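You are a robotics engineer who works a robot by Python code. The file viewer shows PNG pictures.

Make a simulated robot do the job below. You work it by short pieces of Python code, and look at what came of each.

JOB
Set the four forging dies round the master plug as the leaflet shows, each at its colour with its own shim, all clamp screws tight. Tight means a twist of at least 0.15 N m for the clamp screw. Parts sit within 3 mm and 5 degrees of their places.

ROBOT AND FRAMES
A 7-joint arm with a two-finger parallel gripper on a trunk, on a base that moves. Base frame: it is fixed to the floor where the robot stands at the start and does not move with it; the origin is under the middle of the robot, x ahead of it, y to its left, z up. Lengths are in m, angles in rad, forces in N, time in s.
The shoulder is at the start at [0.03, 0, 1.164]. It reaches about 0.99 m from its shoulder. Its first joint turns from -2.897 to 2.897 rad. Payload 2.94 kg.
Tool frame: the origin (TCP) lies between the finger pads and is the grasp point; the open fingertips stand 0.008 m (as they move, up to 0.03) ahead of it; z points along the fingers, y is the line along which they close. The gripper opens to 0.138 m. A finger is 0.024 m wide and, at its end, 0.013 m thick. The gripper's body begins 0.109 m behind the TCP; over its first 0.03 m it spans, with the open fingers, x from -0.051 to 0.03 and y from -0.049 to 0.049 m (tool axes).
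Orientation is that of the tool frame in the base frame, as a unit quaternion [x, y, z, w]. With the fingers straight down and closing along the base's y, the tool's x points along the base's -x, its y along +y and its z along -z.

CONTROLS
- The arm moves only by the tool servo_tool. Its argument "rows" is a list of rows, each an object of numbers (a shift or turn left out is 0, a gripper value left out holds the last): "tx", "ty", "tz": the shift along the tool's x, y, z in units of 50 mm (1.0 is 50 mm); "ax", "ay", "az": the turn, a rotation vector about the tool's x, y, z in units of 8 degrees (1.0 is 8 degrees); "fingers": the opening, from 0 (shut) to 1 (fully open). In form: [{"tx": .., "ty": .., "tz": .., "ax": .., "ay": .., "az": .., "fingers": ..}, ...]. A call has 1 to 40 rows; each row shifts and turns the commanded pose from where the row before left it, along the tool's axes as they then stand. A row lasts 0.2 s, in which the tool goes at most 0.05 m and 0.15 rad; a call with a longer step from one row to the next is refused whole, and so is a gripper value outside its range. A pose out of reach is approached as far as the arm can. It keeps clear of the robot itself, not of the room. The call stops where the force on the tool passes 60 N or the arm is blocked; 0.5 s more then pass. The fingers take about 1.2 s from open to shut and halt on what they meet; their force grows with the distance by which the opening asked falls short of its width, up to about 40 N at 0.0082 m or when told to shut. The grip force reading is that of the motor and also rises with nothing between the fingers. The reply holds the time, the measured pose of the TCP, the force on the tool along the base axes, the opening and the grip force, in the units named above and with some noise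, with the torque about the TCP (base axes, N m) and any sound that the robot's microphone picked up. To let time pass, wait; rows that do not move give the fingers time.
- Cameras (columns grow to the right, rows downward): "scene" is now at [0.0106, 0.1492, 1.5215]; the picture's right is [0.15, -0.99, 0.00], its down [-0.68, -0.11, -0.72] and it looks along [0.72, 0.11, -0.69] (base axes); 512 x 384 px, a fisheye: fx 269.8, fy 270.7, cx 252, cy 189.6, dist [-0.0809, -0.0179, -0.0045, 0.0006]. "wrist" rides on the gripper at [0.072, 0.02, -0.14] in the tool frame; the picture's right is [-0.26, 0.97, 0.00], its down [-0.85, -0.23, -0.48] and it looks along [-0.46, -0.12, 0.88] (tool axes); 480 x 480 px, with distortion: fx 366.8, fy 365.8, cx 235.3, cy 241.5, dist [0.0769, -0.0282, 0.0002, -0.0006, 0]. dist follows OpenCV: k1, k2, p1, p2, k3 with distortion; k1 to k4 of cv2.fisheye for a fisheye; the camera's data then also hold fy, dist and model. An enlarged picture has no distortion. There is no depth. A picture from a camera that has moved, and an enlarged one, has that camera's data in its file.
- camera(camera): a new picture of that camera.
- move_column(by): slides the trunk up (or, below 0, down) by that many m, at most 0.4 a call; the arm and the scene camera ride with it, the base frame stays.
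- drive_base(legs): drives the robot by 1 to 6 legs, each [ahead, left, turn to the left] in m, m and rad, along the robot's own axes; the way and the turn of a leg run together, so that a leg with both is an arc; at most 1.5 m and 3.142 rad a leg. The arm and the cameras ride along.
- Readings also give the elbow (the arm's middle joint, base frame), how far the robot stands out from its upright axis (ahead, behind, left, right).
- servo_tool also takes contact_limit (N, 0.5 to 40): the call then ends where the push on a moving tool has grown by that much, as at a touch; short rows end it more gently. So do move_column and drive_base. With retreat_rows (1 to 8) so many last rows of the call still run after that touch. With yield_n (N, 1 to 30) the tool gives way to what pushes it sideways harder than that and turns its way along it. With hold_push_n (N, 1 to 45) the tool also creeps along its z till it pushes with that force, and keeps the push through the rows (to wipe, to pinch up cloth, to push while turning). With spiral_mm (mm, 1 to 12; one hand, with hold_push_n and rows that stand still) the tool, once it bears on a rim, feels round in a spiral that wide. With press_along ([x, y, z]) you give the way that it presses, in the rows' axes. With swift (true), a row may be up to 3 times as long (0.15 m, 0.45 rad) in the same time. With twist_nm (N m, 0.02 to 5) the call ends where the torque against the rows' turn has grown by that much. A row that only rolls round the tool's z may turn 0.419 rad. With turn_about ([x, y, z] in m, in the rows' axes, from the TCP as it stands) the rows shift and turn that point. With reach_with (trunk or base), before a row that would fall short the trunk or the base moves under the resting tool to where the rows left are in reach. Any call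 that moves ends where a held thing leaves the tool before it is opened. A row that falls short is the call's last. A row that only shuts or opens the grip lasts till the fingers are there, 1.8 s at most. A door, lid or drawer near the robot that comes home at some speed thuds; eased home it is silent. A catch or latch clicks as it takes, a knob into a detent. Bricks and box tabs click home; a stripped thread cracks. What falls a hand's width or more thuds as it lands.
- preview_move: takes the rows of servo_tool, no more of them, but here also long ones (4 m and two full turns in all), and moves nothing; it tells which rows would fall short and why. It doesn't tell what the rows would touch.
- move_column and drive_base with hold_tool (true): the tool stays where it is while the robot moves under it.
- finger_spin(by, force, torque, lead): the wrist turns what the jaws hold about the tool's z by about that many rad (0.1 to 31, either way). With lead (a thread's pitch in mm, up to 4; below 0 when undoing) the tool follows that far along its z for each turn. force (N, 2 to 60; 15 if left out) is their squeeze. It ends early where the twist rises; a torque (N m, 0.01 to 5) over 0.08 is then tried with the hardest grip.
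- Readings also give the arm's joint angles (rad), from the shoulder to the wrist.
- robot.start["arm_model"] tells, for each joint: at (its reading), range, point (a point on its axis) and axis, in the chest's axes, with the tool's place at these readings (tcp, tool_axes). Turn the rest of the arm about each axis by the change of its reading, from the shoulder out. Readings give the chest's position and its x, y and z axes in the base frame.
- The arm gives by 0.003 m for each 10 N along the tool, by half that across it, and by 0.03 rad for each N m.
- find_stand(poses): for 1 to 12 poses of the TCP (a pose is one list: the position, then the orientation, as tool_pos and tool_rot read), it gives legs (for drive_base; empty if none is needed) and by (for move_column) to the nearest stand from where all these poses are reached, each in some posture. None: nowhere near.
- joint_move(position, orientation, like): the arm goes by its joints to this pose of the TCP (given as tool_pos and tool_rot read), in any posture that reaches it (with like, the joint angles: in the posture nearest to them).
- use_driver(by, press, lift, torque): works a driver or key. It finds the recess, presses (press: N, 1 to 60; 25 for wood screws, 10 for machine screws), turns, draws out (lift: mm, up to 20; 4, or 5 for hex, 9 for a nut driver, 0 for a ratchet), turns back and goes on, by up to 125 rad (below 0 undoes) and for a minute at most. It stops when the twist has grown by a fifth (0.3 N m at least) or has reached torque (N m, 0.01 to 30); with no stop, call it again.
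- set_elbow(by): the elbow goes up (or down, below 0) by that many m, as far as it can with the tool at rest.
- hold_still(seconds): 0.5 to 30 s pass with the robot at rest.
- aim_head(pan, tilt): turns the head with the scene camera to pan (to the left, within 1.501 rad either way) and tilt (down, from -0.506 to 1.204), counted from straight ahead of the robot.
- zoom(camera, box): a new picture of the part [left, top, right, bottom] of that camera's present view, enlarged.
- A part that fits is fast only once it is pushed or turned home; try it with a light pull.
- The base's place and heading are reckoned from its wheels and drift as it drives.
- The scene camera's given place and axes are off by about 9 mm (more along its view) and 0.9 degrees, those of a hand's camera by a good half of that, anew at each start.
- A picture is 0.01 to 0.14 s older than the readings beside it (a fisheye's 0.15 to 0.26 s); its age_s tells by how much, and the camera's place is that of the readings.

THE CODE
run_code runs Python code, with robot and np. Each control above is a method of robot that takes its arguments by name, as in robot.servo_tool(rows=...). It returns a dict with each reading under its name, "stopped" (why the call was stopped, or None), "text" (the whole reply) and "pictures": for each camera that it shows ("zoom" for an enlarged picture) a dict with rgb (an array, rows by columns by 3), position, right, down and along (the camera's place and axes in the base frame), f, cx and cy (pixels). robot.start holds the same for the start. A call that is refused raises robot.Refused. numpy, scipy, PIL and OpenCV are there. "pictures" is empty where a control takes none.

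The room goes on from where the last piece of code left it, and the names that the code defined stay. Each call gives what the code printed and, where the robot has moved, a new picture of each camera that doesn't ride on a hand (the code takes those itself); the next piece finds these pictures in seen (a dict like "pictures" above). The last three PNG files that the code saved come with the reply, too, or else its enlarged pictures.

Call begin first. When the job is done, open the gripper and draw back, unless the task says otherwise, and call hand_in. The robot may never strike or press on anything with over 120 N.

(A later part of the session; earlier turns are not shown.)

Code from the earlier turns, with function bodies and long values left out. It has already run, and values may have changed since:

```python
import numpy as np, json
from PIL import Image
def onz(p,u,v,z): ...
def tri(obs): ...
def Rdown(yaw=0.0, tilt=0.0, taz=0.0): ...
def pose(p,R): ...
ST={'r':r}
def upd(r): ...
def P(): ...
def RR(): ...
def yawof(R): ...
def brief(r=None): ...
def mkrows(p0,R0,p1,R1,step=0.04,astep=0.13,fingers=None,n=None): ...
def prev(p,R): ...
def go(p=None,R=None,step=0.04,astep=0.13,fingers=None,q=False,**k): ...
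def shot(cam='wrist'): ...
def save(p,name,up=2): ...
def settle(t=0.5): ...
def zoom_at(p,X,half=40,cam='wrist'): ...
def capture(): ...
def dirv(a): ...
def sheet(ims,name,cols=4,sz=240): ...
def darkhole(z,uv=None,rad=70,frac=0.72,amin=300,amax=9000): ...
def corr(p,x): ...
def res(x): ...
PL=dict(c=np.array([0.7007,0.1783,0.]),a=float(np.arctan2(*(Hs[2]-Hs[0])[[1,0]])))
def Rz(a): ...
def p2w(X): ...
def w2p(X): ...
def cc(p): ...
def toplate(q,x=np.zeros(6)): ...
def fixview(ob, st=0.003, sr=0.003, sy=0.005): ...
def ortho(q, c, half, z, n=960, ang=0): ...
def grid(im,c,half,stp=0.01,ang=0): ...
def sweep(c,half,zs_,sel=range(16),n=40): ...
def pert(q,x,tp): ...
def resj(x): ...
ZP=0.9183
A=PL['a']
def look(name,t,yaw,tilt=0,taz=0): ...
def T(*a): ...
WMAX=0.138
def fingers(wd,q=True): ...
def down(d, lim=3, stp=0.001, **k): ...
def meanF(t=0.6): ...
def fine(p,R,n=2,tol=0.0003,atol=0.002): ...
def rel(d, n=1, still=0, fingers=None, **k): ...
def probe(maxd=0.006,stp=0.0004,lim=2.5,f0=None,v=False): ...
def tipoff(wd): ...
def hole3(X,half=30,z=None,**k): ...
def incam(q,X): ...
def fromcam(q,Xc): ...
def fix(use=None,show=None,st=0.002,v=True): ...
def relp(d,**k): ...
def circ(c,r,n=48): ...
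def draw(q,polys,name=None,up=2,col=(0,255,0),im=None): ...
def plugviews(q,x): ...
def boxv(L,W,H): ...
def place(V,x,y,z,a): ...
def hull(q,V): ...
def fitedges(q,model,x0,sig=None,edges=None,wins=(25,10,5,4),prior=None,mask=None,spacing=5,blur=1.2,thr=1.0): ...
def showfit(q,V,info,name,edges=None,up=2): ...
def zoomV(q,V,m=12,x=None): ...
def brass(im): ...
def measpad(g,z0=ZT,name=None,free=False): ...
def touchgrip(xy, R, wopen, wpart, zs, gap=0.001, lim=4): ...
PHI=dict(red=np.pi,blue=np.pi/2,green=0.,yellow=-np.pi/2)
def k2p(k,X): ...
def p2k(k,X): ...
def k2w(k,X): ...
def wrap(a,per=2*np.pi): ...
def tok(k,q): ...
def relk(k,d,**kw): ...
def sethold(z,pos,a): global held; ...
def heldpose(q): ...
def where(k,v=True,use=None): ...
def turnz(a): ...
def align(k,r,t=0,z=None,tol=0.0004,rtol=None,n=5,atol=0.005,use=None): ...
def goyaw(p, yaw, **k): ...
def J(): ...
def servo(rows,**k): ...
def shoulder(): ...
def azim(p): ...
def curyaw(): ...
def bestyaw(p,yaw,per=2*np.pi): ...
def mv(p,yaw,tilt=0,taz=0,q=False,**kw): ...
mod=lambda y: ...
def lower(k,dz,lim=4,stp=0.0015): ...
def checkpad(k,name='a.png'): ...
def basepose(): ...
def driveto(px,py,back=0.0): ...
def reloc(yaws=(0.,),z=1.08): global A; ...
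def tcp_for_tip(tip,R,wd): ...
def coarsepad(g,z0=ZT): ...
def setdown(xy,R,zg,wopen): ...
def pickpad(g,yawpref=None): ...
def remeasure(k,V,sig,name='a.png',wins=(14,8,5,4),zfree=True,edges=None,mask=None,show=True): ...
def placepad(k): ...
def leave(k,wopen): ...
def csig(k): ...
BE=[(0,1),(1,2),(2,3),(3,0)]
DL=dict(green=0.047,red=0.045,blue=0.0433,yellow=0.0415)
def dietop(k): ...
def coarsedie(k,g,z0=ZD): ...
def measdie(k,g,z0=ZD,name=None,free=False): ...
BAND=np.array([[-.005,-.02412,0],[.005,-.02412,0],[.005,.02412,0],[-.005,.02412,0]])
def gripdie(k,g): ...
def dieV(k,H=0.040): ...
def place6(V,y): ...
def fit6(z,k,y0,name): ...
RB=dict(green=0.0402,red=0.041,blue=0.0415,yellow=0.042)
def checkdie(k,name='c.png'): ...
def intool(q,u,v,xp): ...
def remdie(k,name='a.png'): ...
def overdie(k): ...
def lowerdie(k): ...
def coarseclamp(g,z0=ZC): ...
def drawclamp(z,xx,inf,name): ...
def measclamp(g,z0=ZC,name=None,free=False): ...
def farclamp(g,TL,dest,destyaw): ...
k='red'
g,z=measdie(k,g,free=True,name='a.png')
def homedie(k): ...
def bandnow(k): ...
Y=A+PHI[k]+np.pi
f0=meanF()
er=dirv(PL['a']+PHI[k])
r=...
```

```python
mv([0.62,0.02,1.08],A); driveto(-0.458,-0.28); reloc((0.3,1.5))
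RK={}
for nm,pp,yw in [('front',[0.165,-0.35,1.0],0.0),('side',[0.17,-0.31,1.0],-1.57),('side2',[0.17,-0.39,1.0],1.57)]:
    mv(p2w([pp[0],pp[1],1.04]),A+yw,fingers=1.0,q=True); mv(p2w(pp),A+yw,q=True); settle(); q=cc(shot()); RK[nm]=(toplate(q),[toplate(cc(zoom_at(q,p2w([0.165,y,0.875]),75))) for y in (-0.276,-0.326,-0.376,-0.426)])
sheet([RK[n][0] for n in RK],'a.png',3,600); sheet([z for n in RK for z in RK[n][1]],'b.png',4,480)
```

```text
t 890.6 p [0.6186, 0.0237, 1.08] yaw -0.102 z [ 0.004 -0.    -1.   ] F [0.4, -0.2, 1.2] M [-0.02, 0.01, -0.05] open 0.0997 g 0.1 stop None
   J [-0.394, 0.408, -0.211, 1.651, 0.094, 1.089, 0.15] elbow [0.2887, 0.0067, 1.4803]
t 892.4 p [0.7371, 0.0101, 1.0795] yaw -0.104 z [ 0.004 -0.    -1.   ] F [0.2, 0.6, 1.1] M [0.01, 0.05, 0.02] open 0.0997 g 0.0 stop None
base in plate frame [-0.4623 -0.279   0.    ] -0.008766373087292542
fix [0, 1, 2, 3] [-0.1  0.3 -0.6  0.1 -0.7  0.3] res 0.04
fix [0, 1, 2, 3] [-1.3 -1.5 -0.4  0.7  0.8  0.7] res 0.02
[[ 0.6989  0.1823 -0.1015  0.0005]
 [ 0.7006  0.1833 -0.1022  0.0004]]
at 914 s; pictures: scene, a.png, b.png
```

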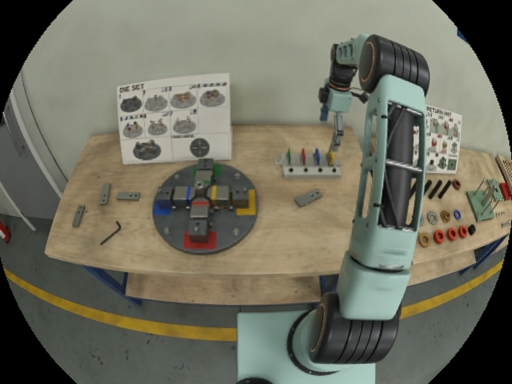

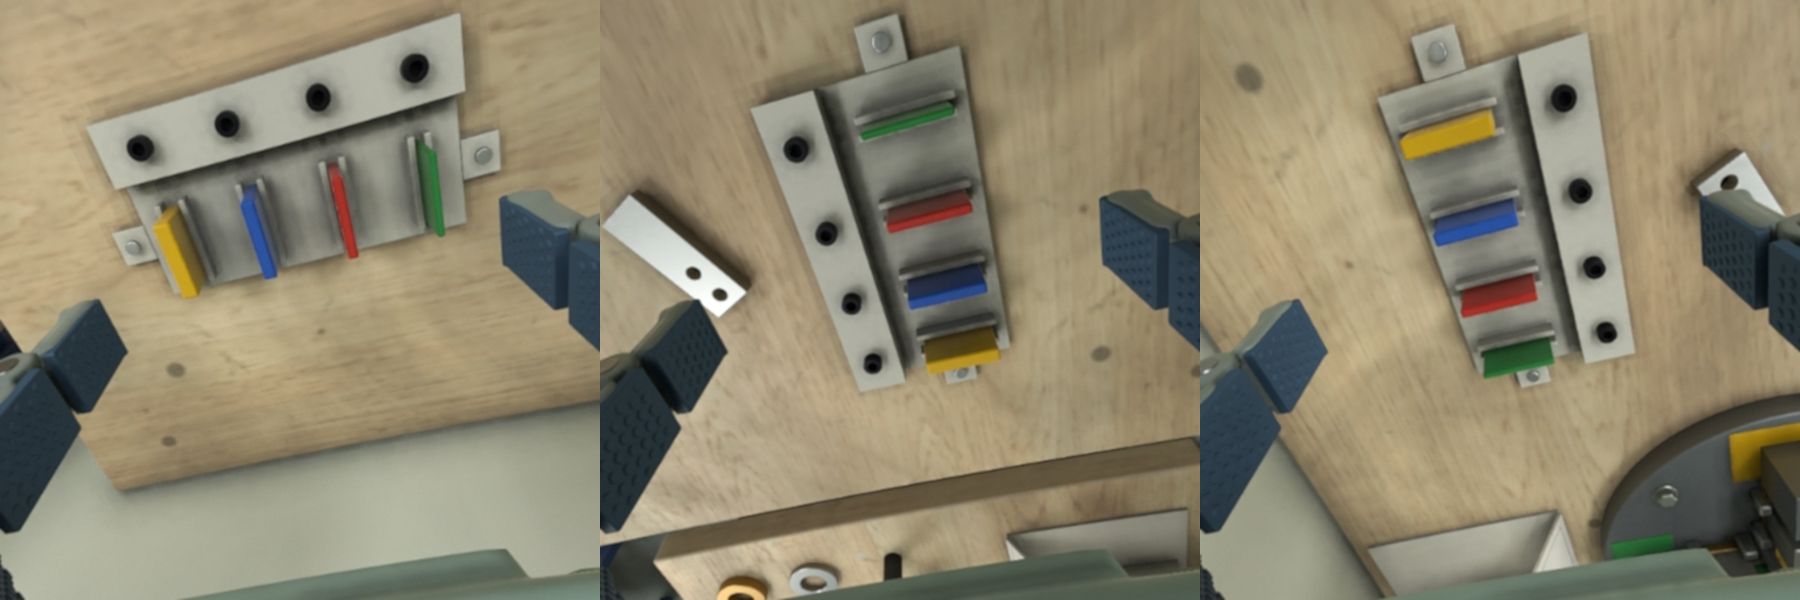

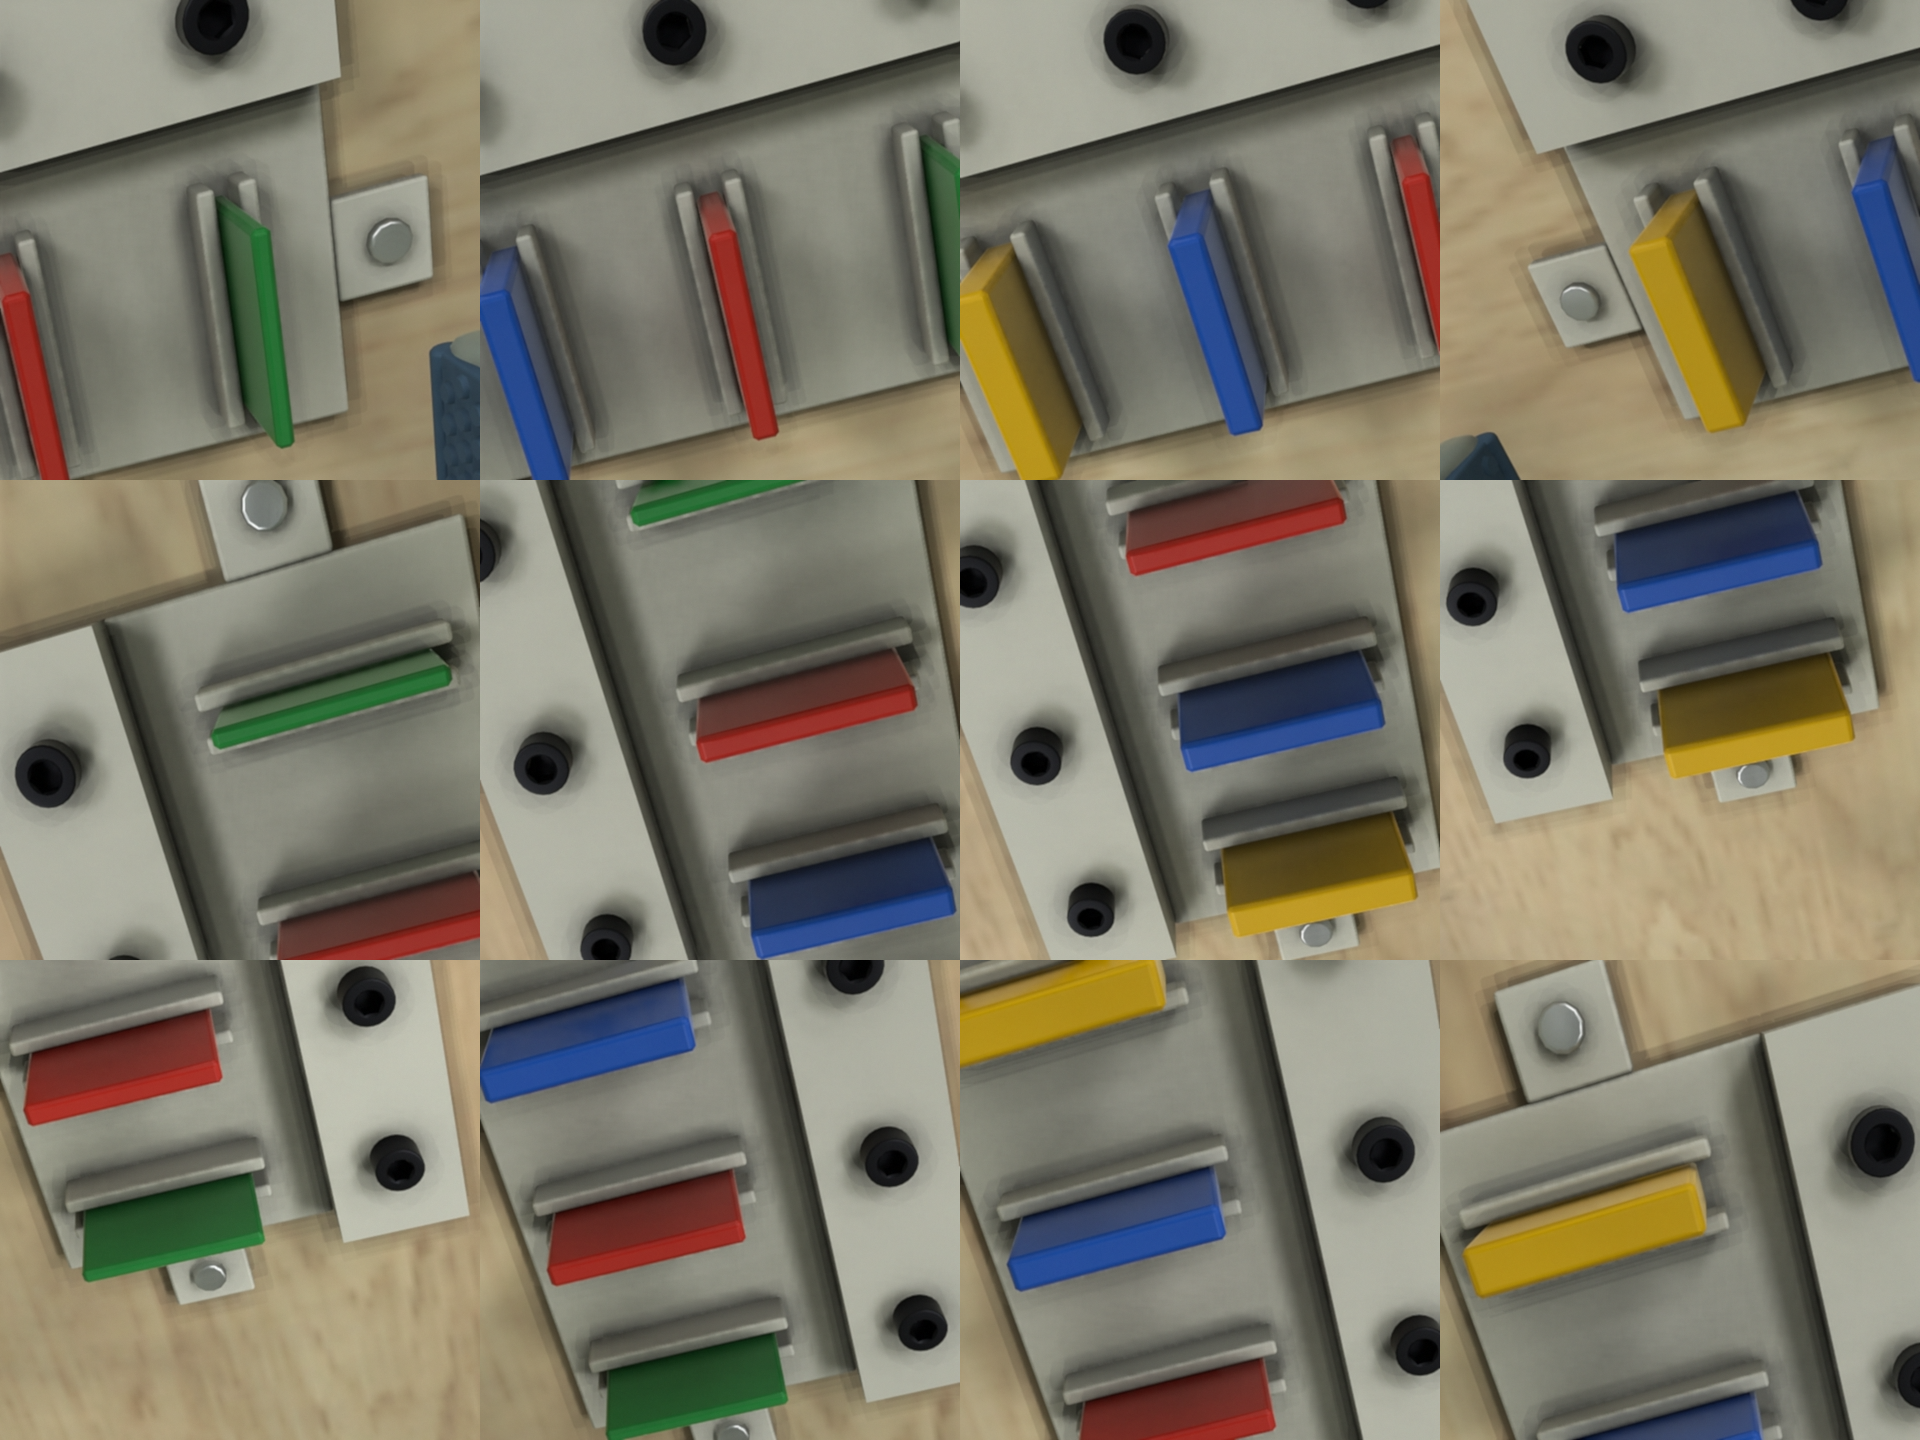

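```python
S_=Image.new('RGB',(1920,1440))
for i,n in enumerate(RK):
    for j,y in enumerate((-0.276,-0.326,-0.376,-0.426)):
        c=(0.184,y); S_.paste(Image.fromarray(grid(ortho(RK[n][1][j],c,0.03,0.894,480),c,0.03,0.005)),(480*j,480*i))
S_.save('a.png')
S_=Image.new('RGB',(1280,960))
for i,n in enumerate(RK):
    for j,y in enumerate((-0.276,-0.326,-0.376,-0.426)):
        c=(0.122,y); im=np.clip(ortho(RK[n][1][j],c,0.015,0.880,320).astype(float)**0.6*12,0,255).astype(np.uint8); S_.paste(Image.fromarray(grid(im,c,0.015,0.005)),(320*j,320*i))
S_.save('b.png')
print([RK[n][0]['position'] for n in RK])
```

```text
[array([ 0.0958, -0.3324,  1.1382]), array([ 0.1856, -0.2439,  1.135 ]), array([ 0.1516, -0.4575,  1.1344])]
at 914 s; pictures: a.png, b.png
```

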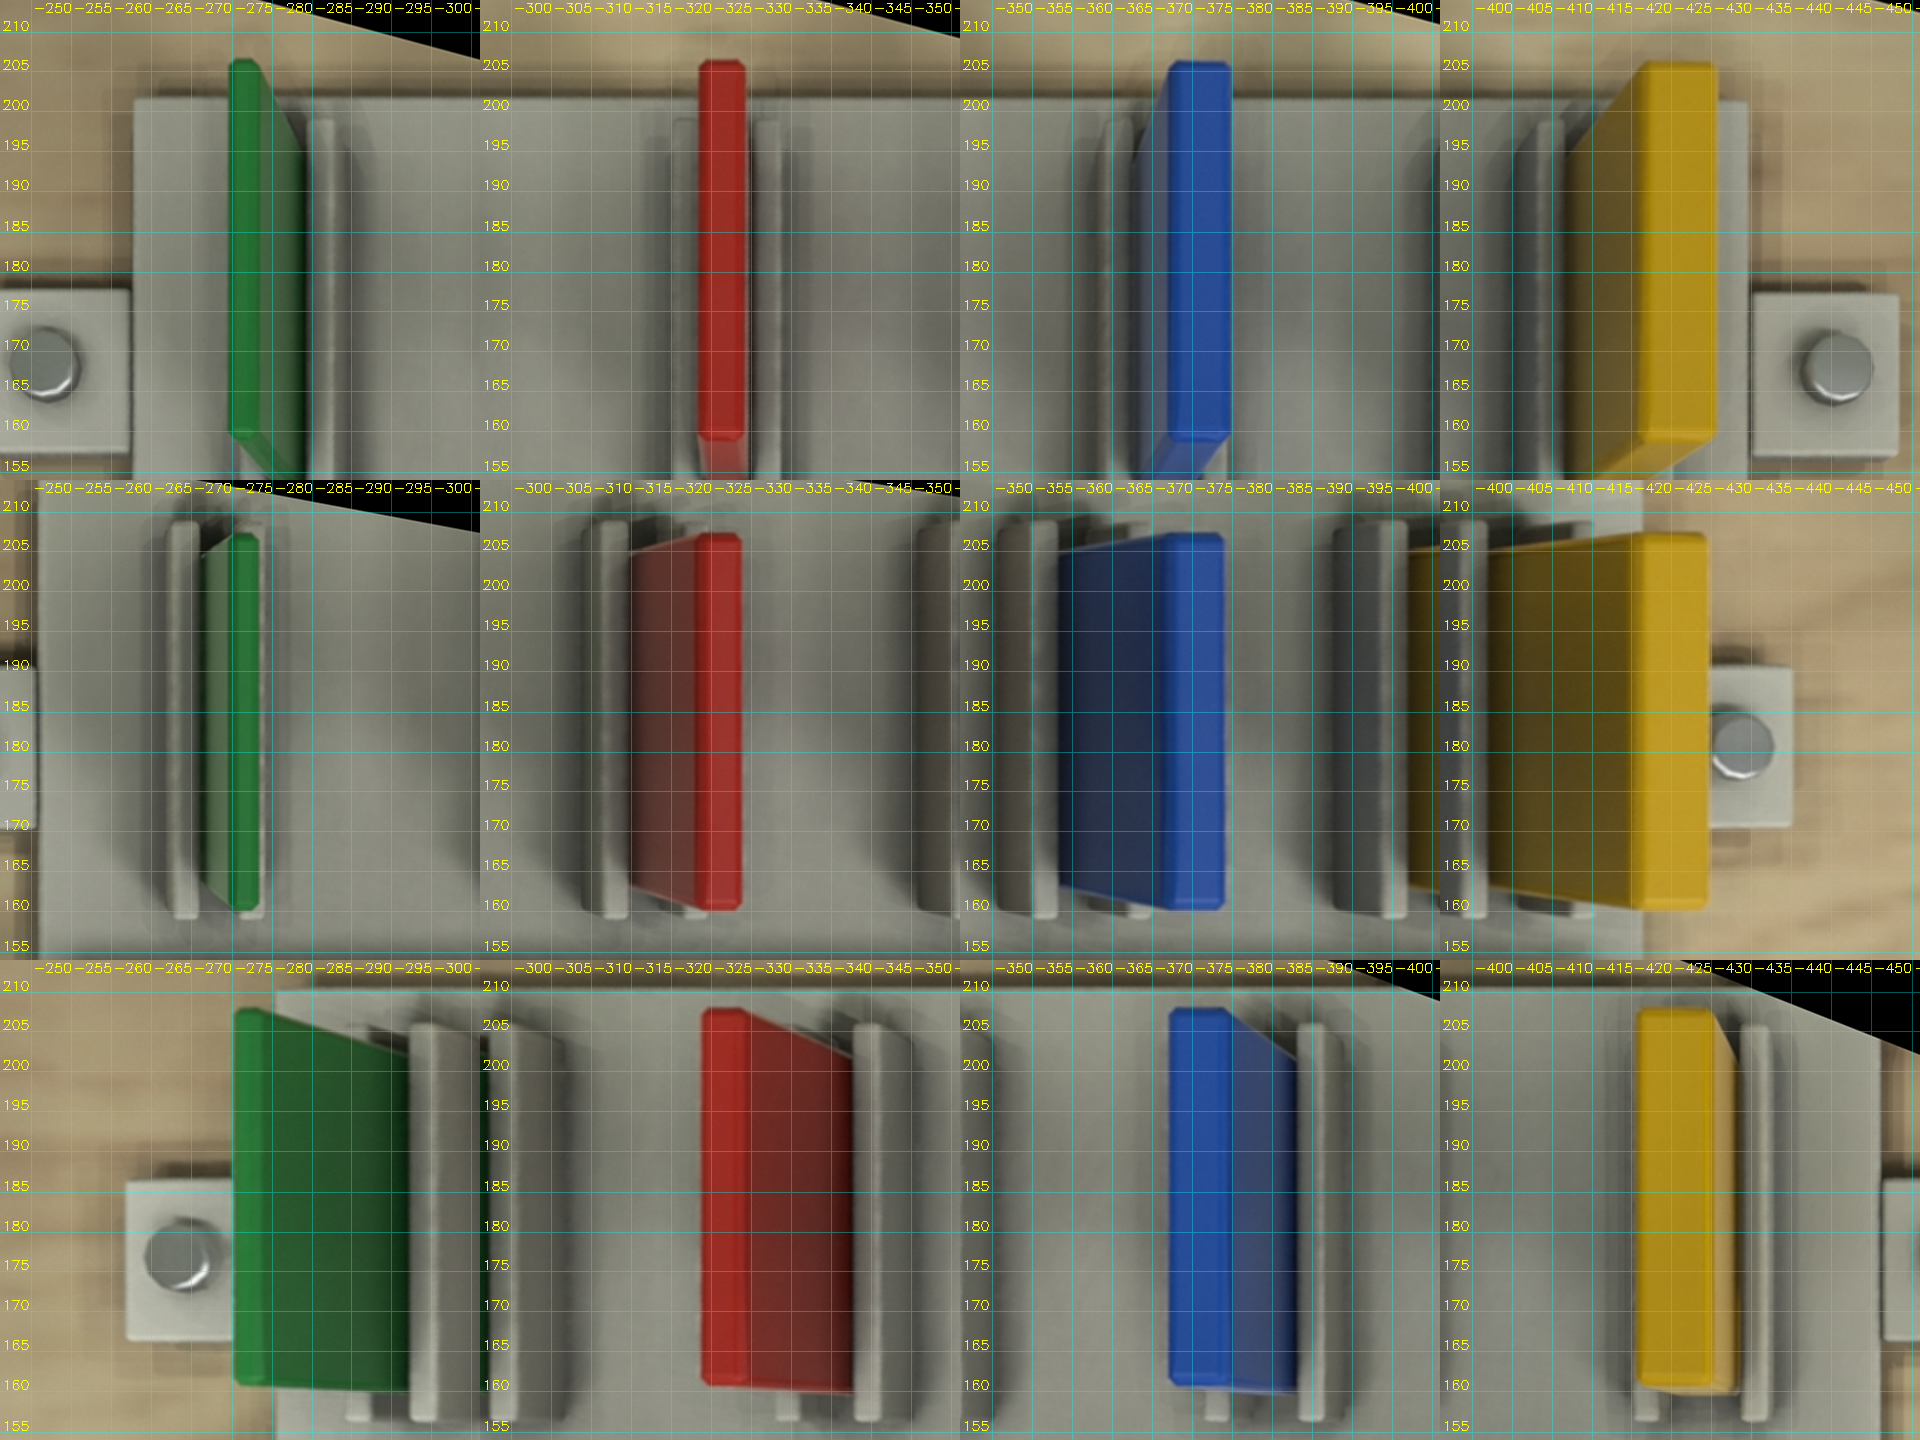

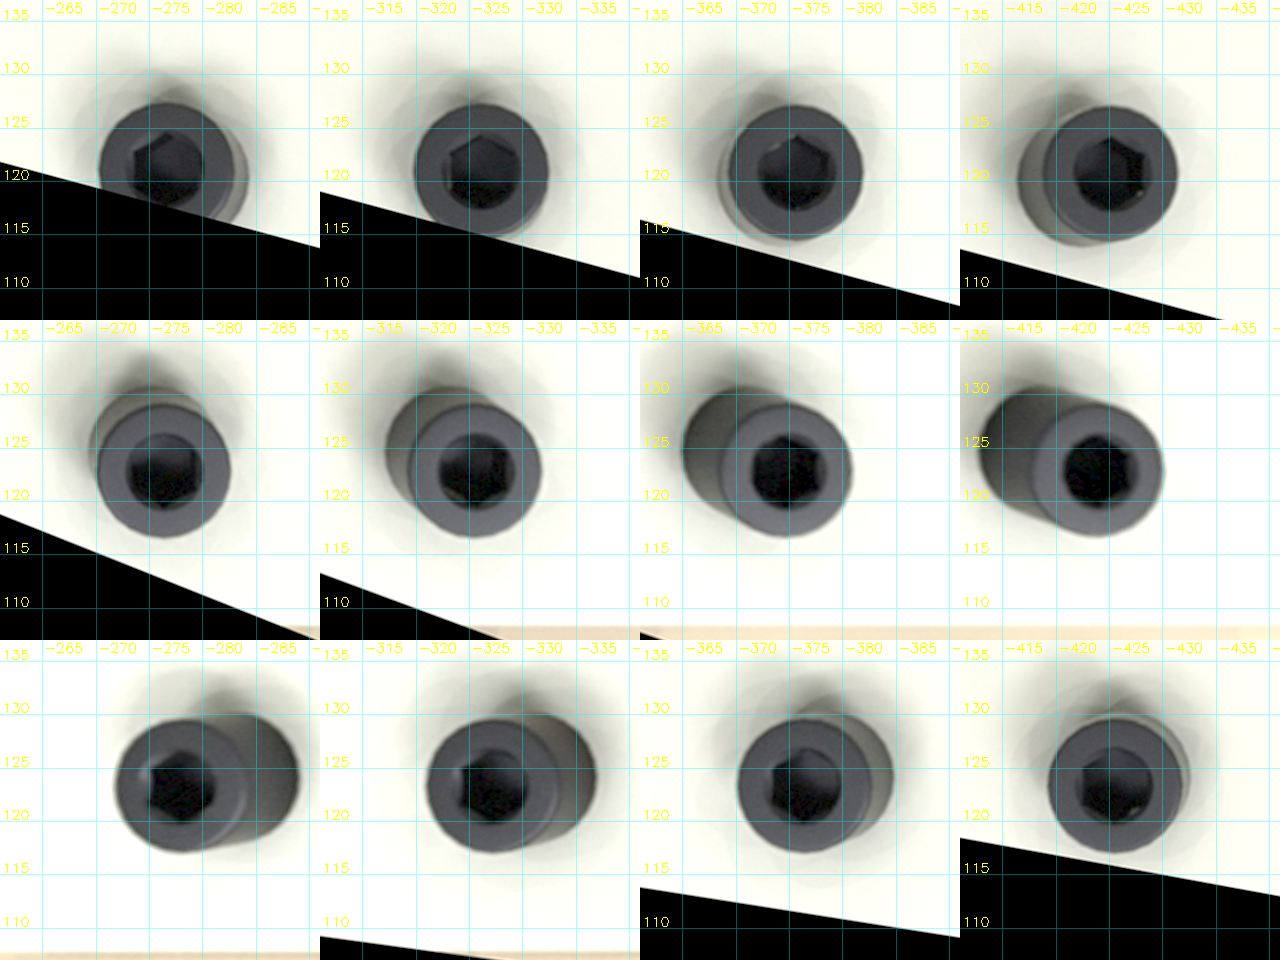

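```python
TH=dict(green=0.004,red=0.006,blue=0.008,yellow=0.010); SY=dict(green=-0.2765,red=-0.3262,blue=-0.376,yellow=-0.426); SL=0.0477; SH=0.038; ZS=0.8925
# shim frame: origin at the middle of its top, x across its thickness, y along its length
def shimV(k,H=SH): return boxv(TH[k]-0.0002,SL,H)-[0,0,H]
def measshim(k,g,z0=ZS,name=None,H=0.024):
    q=cc(shot()); V=shimV(k,H); z=zoomV(q,place(V,g[0],g[1],z0,g[2]),20)
    mod=lambda x: place(V,x[0],x[1],x[3],x[2])
    xx,inf=fitedges(z,mod,[*g[:3],z0],sig=csig(k),wins=(25,10,5,4),prior=[0.01,0.01,0.2,0.0005],spacing=3)
    print('shim',xx,inf['n'],inf['inl'])
    if name: showfit(z,mod(xx),inf,name)
    return xx,z
k='yellow'; c=p2w([0.184,SY[k],0]); g=np.array([c[0],c[1],A+np.pi/2])
mv([c[0],c[1],1.02],A,fingers=0.03/WMAX); mv([c[0],c[1],0.95],A,step=0.02); settle()
g,z=measshim(k,g,name='a.png'); save(shot(),'b.png')
```

```text
t 917.2 p [0.8415, -0.2593, 1.0217] yaw -0.106 z [ 0.002  0.004 -1.   ] F [-0.1, -0.8, 0.4] M [0.0, -0.01, -0.01] open 0.0296 g 0.3 stop None
   J [0.094, 0.864, -0.265, 1.058, 0.216, 1.243, -0.342] elbow [0.5305, -0.1144, 1.3737]
t 918.4 p [0.8399, -0.2609, 0.9497] yaw -0.102 z [ 0.002 -0.006 -1.   ] F [-0.3, 0.5, 0.1] M [0.01, 0.01, 0.04] open 0.0296 g 0.0 stop None
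   J [0.094, 0.939, -0.25, 1.134, 0.222, 1.091, -0.353] elbow [0.5449, -0.121, 1.353]
shim [ 0.8382 -0.2596  1.4668  0.8942] 257 0.93
at 919 s; pictures: scene, a.png, b.png
```

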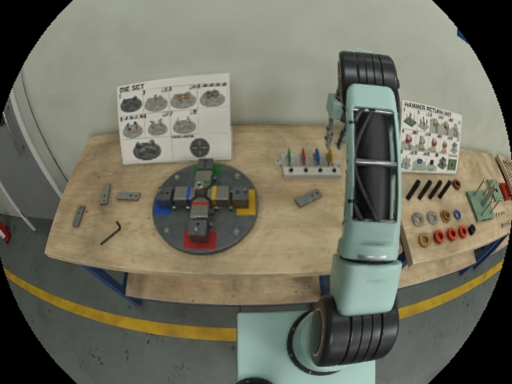

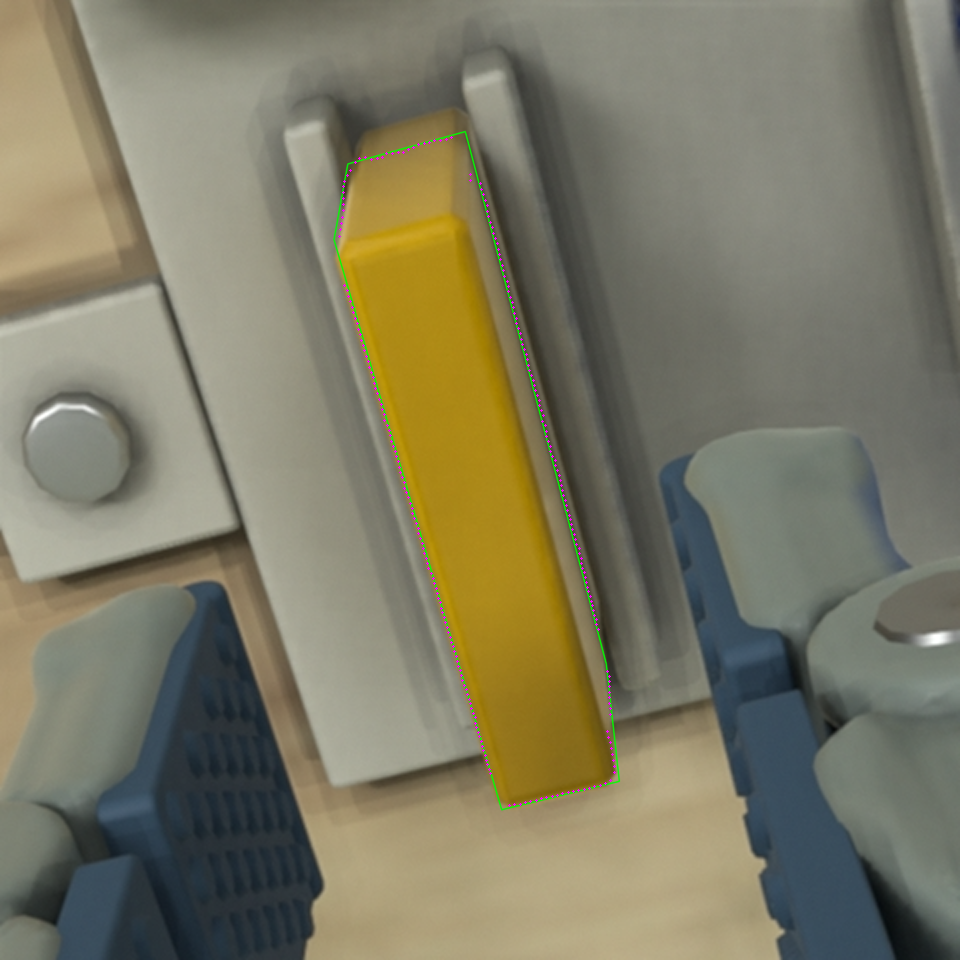

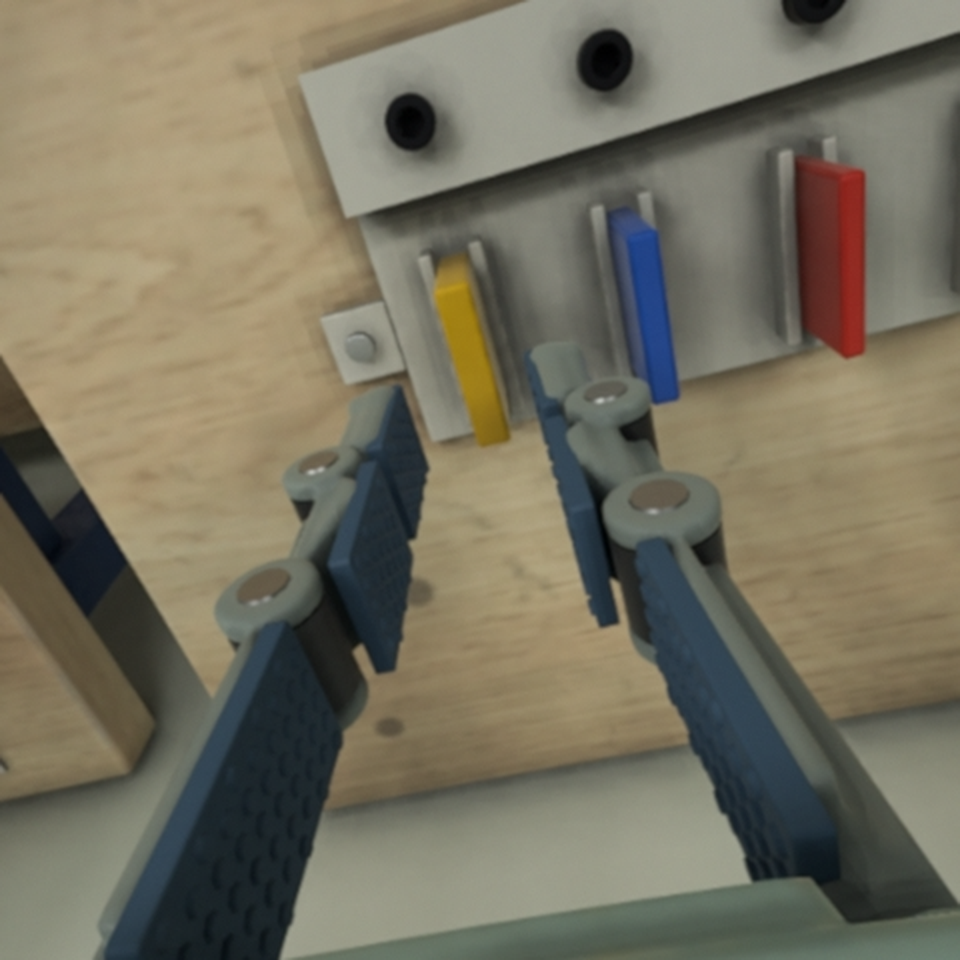

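```python
def measshim(k,g,z0=ZS,name=None,H=0.036):
    q=cc(shot()); V=shimV(k,H); z=zoomV(q,place(V,g[0],g[1],z0,g[2]),20)
    mod=lambda x: place(V,x[0],x[1],x[3],x[2])
    E=[e for e in hull(z,mod([*g[:3],z0])) if V[e[0],2]==0 and V[e[1],2]==0]     # silhouette edges of the top only
    xx,inf=fitedges(z,mod,[*g[:3],z0],sig=csig(k),edges=E,wins=(25,10,5,4),prior=[0.01,0.01,0.02,1e-6],spacing=3)
    print('shim',xx,inf['n'],inf['inl'])
    if name: showfit(z,mod(xx),inf,name)
    return xx,z
fingers(0.0); go([g[0],g[1],0.9245],Rdown(A),step=0.01); settle(); r=rel([0,0,-0.009],n=18,contact_limit=2); brief(); zt=P()[2]-0.027; print('top',zt)
rel([0,0,0.008]); fingers(0.024); settle(); g,z=measshim(k,g,z0=zt,name='a.png')
```

```text
t 920.5 p [0.8384, -0.2596, 0.9235] yaw -0.106 z [-0.006  0.004 -1.   ] F [-1.0, 1.3, -0.2] M [0.0, -0.01, 0.0] open 0.0001 g 31.6 stop None
t 924.0 p [0.8368, -0.2575, 0.9203] yaw -0.106 z [-0.006  0.004 -1.   ] F [-0.1, 0.3, 0.9] M [0.02, 0.03, -0.01] open 0.0001 g 33.9 stop stopped in row 13: the force on the tool changed by as much as was asked; the commanded pose now lies on the row's line, as far along as the tool got
top 0.8933
shim [ 0.8373 -0.2588  1.4699  0.8933] 115 0.99
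at 926 s; pictures: scene, a.png
```

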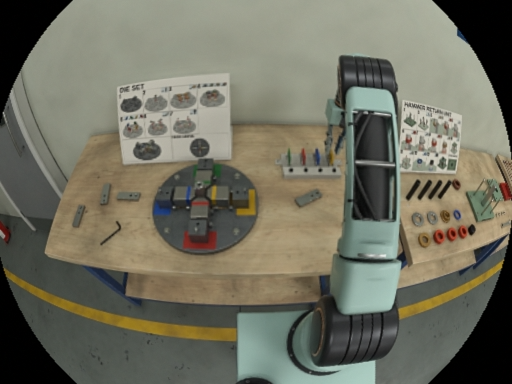

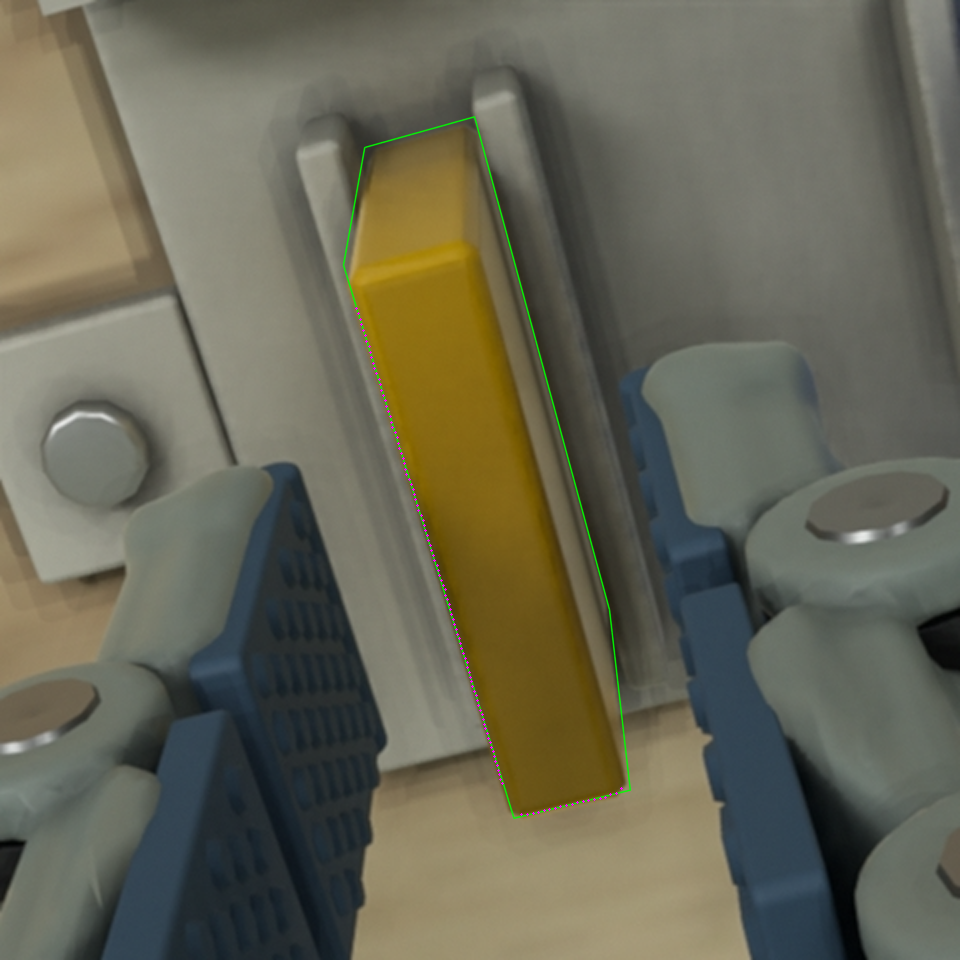

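```python
def gripshim(k,g,zt,depth=0.006):
    Y=A; R=Rdown(Y); t=g[:2]+0.0005*dirv(A)[:2]; zz=zt-depth+tipoff(TH[k])
    r=go([t[0],t[1],zz],R,step=0.003,contact_limit=3,q=True); assert not r['stopped']
    fine([t[0],t[1],zz],R,n=2,tol=0.0008,atol=0.004); brief(); f0=meanF()
    fingers(TH[k]+0.004); fingers(0.0); settle(); brief()
    assert abs(ST['r']['opening']-TH[k])<0.0025
    global ZSH; g2,z=measshim(k,g,z0=zt); sethold(z,[g2[0],g2[1],zt],g2[2]); print('tool-shim',Rz(-A)@(P()-[g2[0],g2[1],zt]))
    r=rel([0,0,0.02],n=10,contact_limit=6); brief()
    assert not r['stopped']
    go(P()+[0,0,0.11],R,q=True); print(meanF()-f0)
gripshim(k,g,0.893)
SYAW=dict(yellow=A,blue=A,red=A+np.pi/2,green=A+np.pi/2)
Y=SYAW[k]; mv(k2w(k,[0.07,0,1.04]),Y); mv(k2w(k,[0.070,0,0.99]),Y,step=0.02); settle()
q,x,u=fix(show='c.png'); save(q,'b.png'); q=tok(k,q); c,Rr=heldpose(q); a=np.arctan2(Rr[1,0],Rr[0,0]); print(c,a)
z=tok(k,zoomV(q,place(shimV(k),*c,a),25,x)); showfit(z,place(shimV(k),*c,a),dict(pts=[]),'a.png');
```

```text
t 929.0 p [0.8383, -0.2595, 0.9154] yaw -0.094 z [ 0.002 -0.008 -1.   ] F [0.3, 0.1, -0.5] M [0.0, -0.02, -0.02] open 0.024 g 0.0 stop None
t 931.5 p [0.8381, -0.2597, 0.9152] yaw -0.096 z [-0.    -0.008 -1.   ] F [-0.5, -0.3, 0.4] M [0.02, 0.05, 0.01] open 0.0099 g 39.9 stop None
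shim [ 0.8395 -0.2588  1.4783  0.893 ] 105 0.96
tool-shim [-0.0013 -0.001   0.0222]
t 933.9 p [0.8387, -0.259, 0.9367] yaw -0.096 z [ 0.002 -0.002 -1.   ] F [-0.4, 0.0, -1.6] M [-0.01, 0.0, 0.03] open 0.0099 g 40.0 stop None
[-0.46 -0.19 -0.93]
t 938.6 p [0.6906, 0.1131, 1.0416] yaw -0.098 z [-0.006  0.    -1.   ] F [-0.3, 0.3, -1.9] M [0.03, 0.0, -0.01] open 0.0099 g 39.9 stop None
   J [-0.609, 0.407, -0.197, 1.77, 0.098, 0.979, 0.36] elbow [0.3969, 0.0267, 1.4826]
t 939.7 p [0.6935, 0.11, 0.9902] yaw -0.106 z [ 0.002  0.004 -1.   ] F [0.8, -0.5, -1.0] M [0.02, -0.01, 0.02] open 0.0099 g 40.2 stop None
   J [-0.597, 0.48, -0.185, 1.826, 0.115, 0.845, 0.354] elbow [0.4193, 0.0402, 1.4687]
fix [2, 3] [-1.2  1.4  1.1  0.4  0.   1. ] res 0.0
[0.0703 0.0025 0.9688] 3.140321300708142
at 940 s; pictures: scene, c.png, b.png, a.png
```

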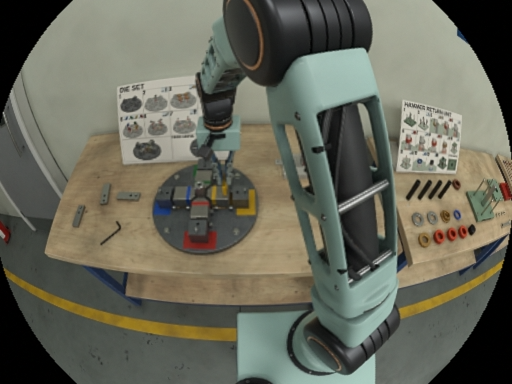

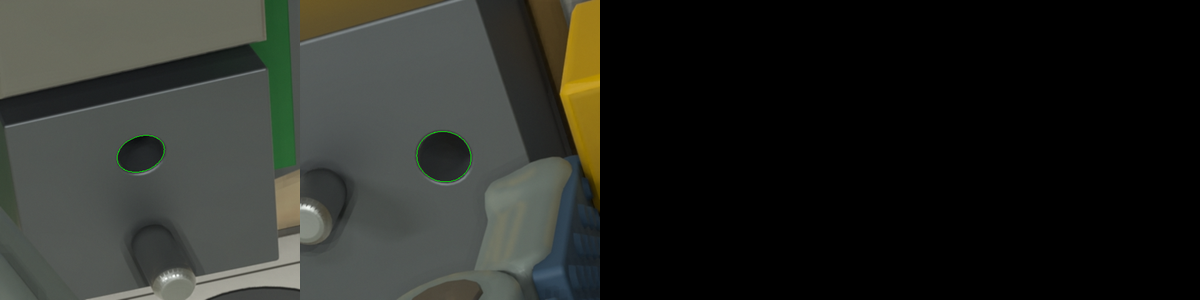

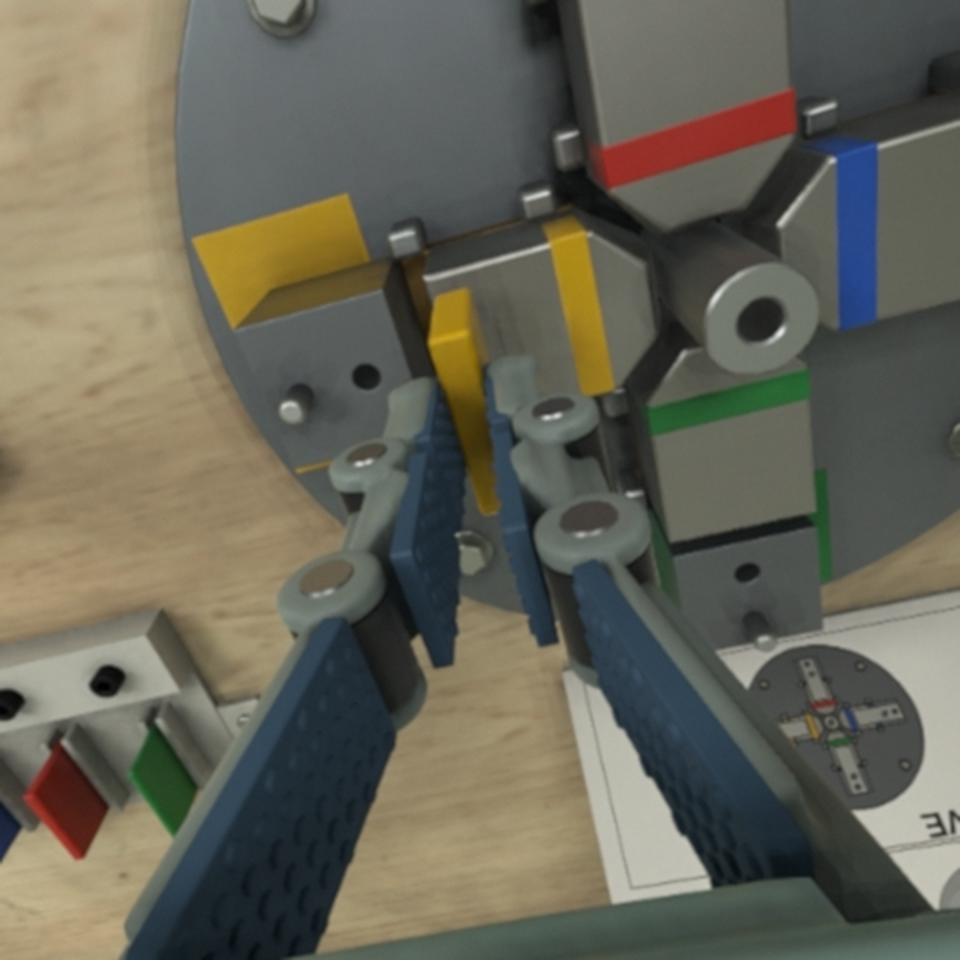

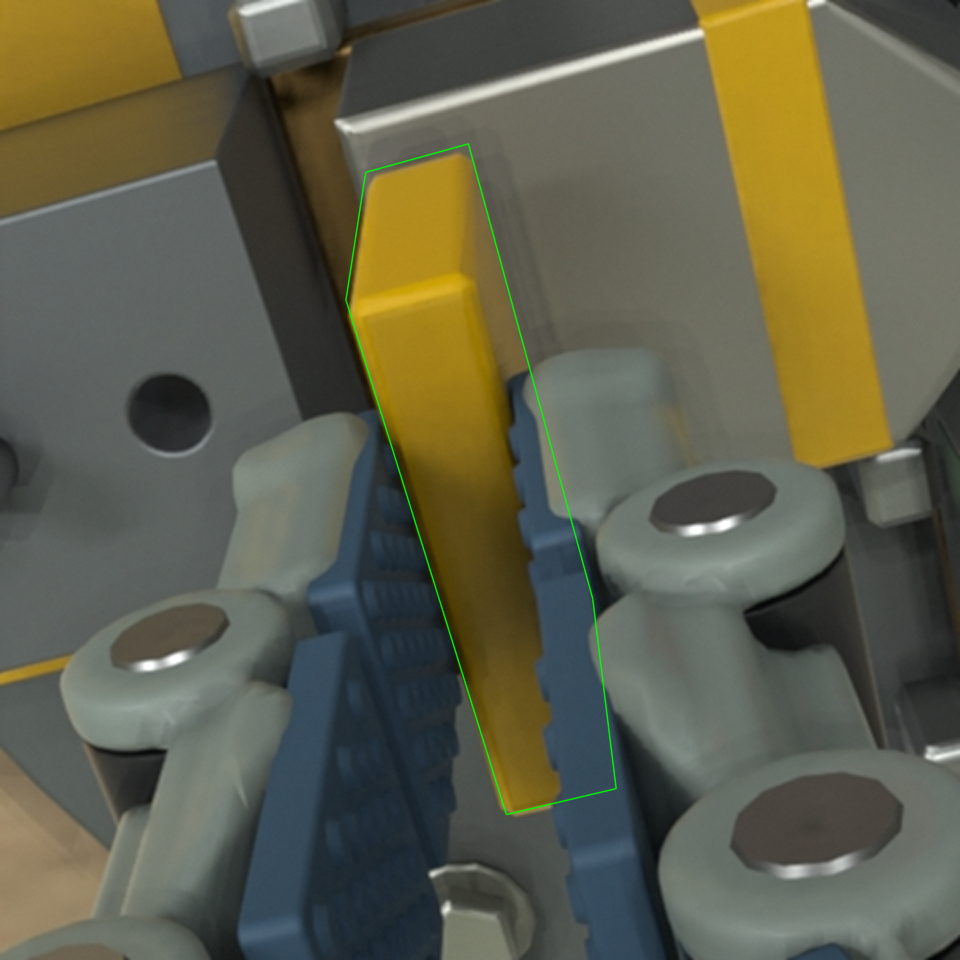

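```python
relk(k,[0.069-c[0],-c[1],0.963-c[2]],n=2); settle(); f0=meanF(); r=rel([0,0,-0.012],n=20,contact_limit=2); brief()
c,a,q,x,u=where(k); print('height of shim',c[2]-ZP, meanF()-f0)
z=tok(k,zoomV(q,np.array([[0.06,-0.03,ZP],[0.11,-0.03,ZP],[0.06,0.03,ZP],[0.11,0.03,ZP]]),10,x)); print(q['position'])
save(grid(ortho(z,(0.085,0),0.035,ZP,1050),(0.085,0),0.035,0.005),'a.png',1); save(z,'b.png')
```

```text
t 945.2 p [0.6909, 0.1128, 0.9783] yaw -0.106 z [ 0.002  0.004 -1.   ] F [1.2, -0.2, -0.3] M [0.03, 0.01, 0.0] open 0.0099 g 40.0 stop stopped in row 14: the force on the tool changed by as much as was asked; the commanded pose now lies on the row's line, as far along as the tool got
holes [2, 3] [ 0.2  1.1 -0.3] held r,t,z [ 67.9  -0.1 956.3] ang -0.0014 lean [ 8. -0.]
height of shim 0.037969026447195575 [0.21 0.13 1.51]
[ 0.0505 -0.0703  1.1151]
at 946 s; pictures: scene, a.png, b.png
```

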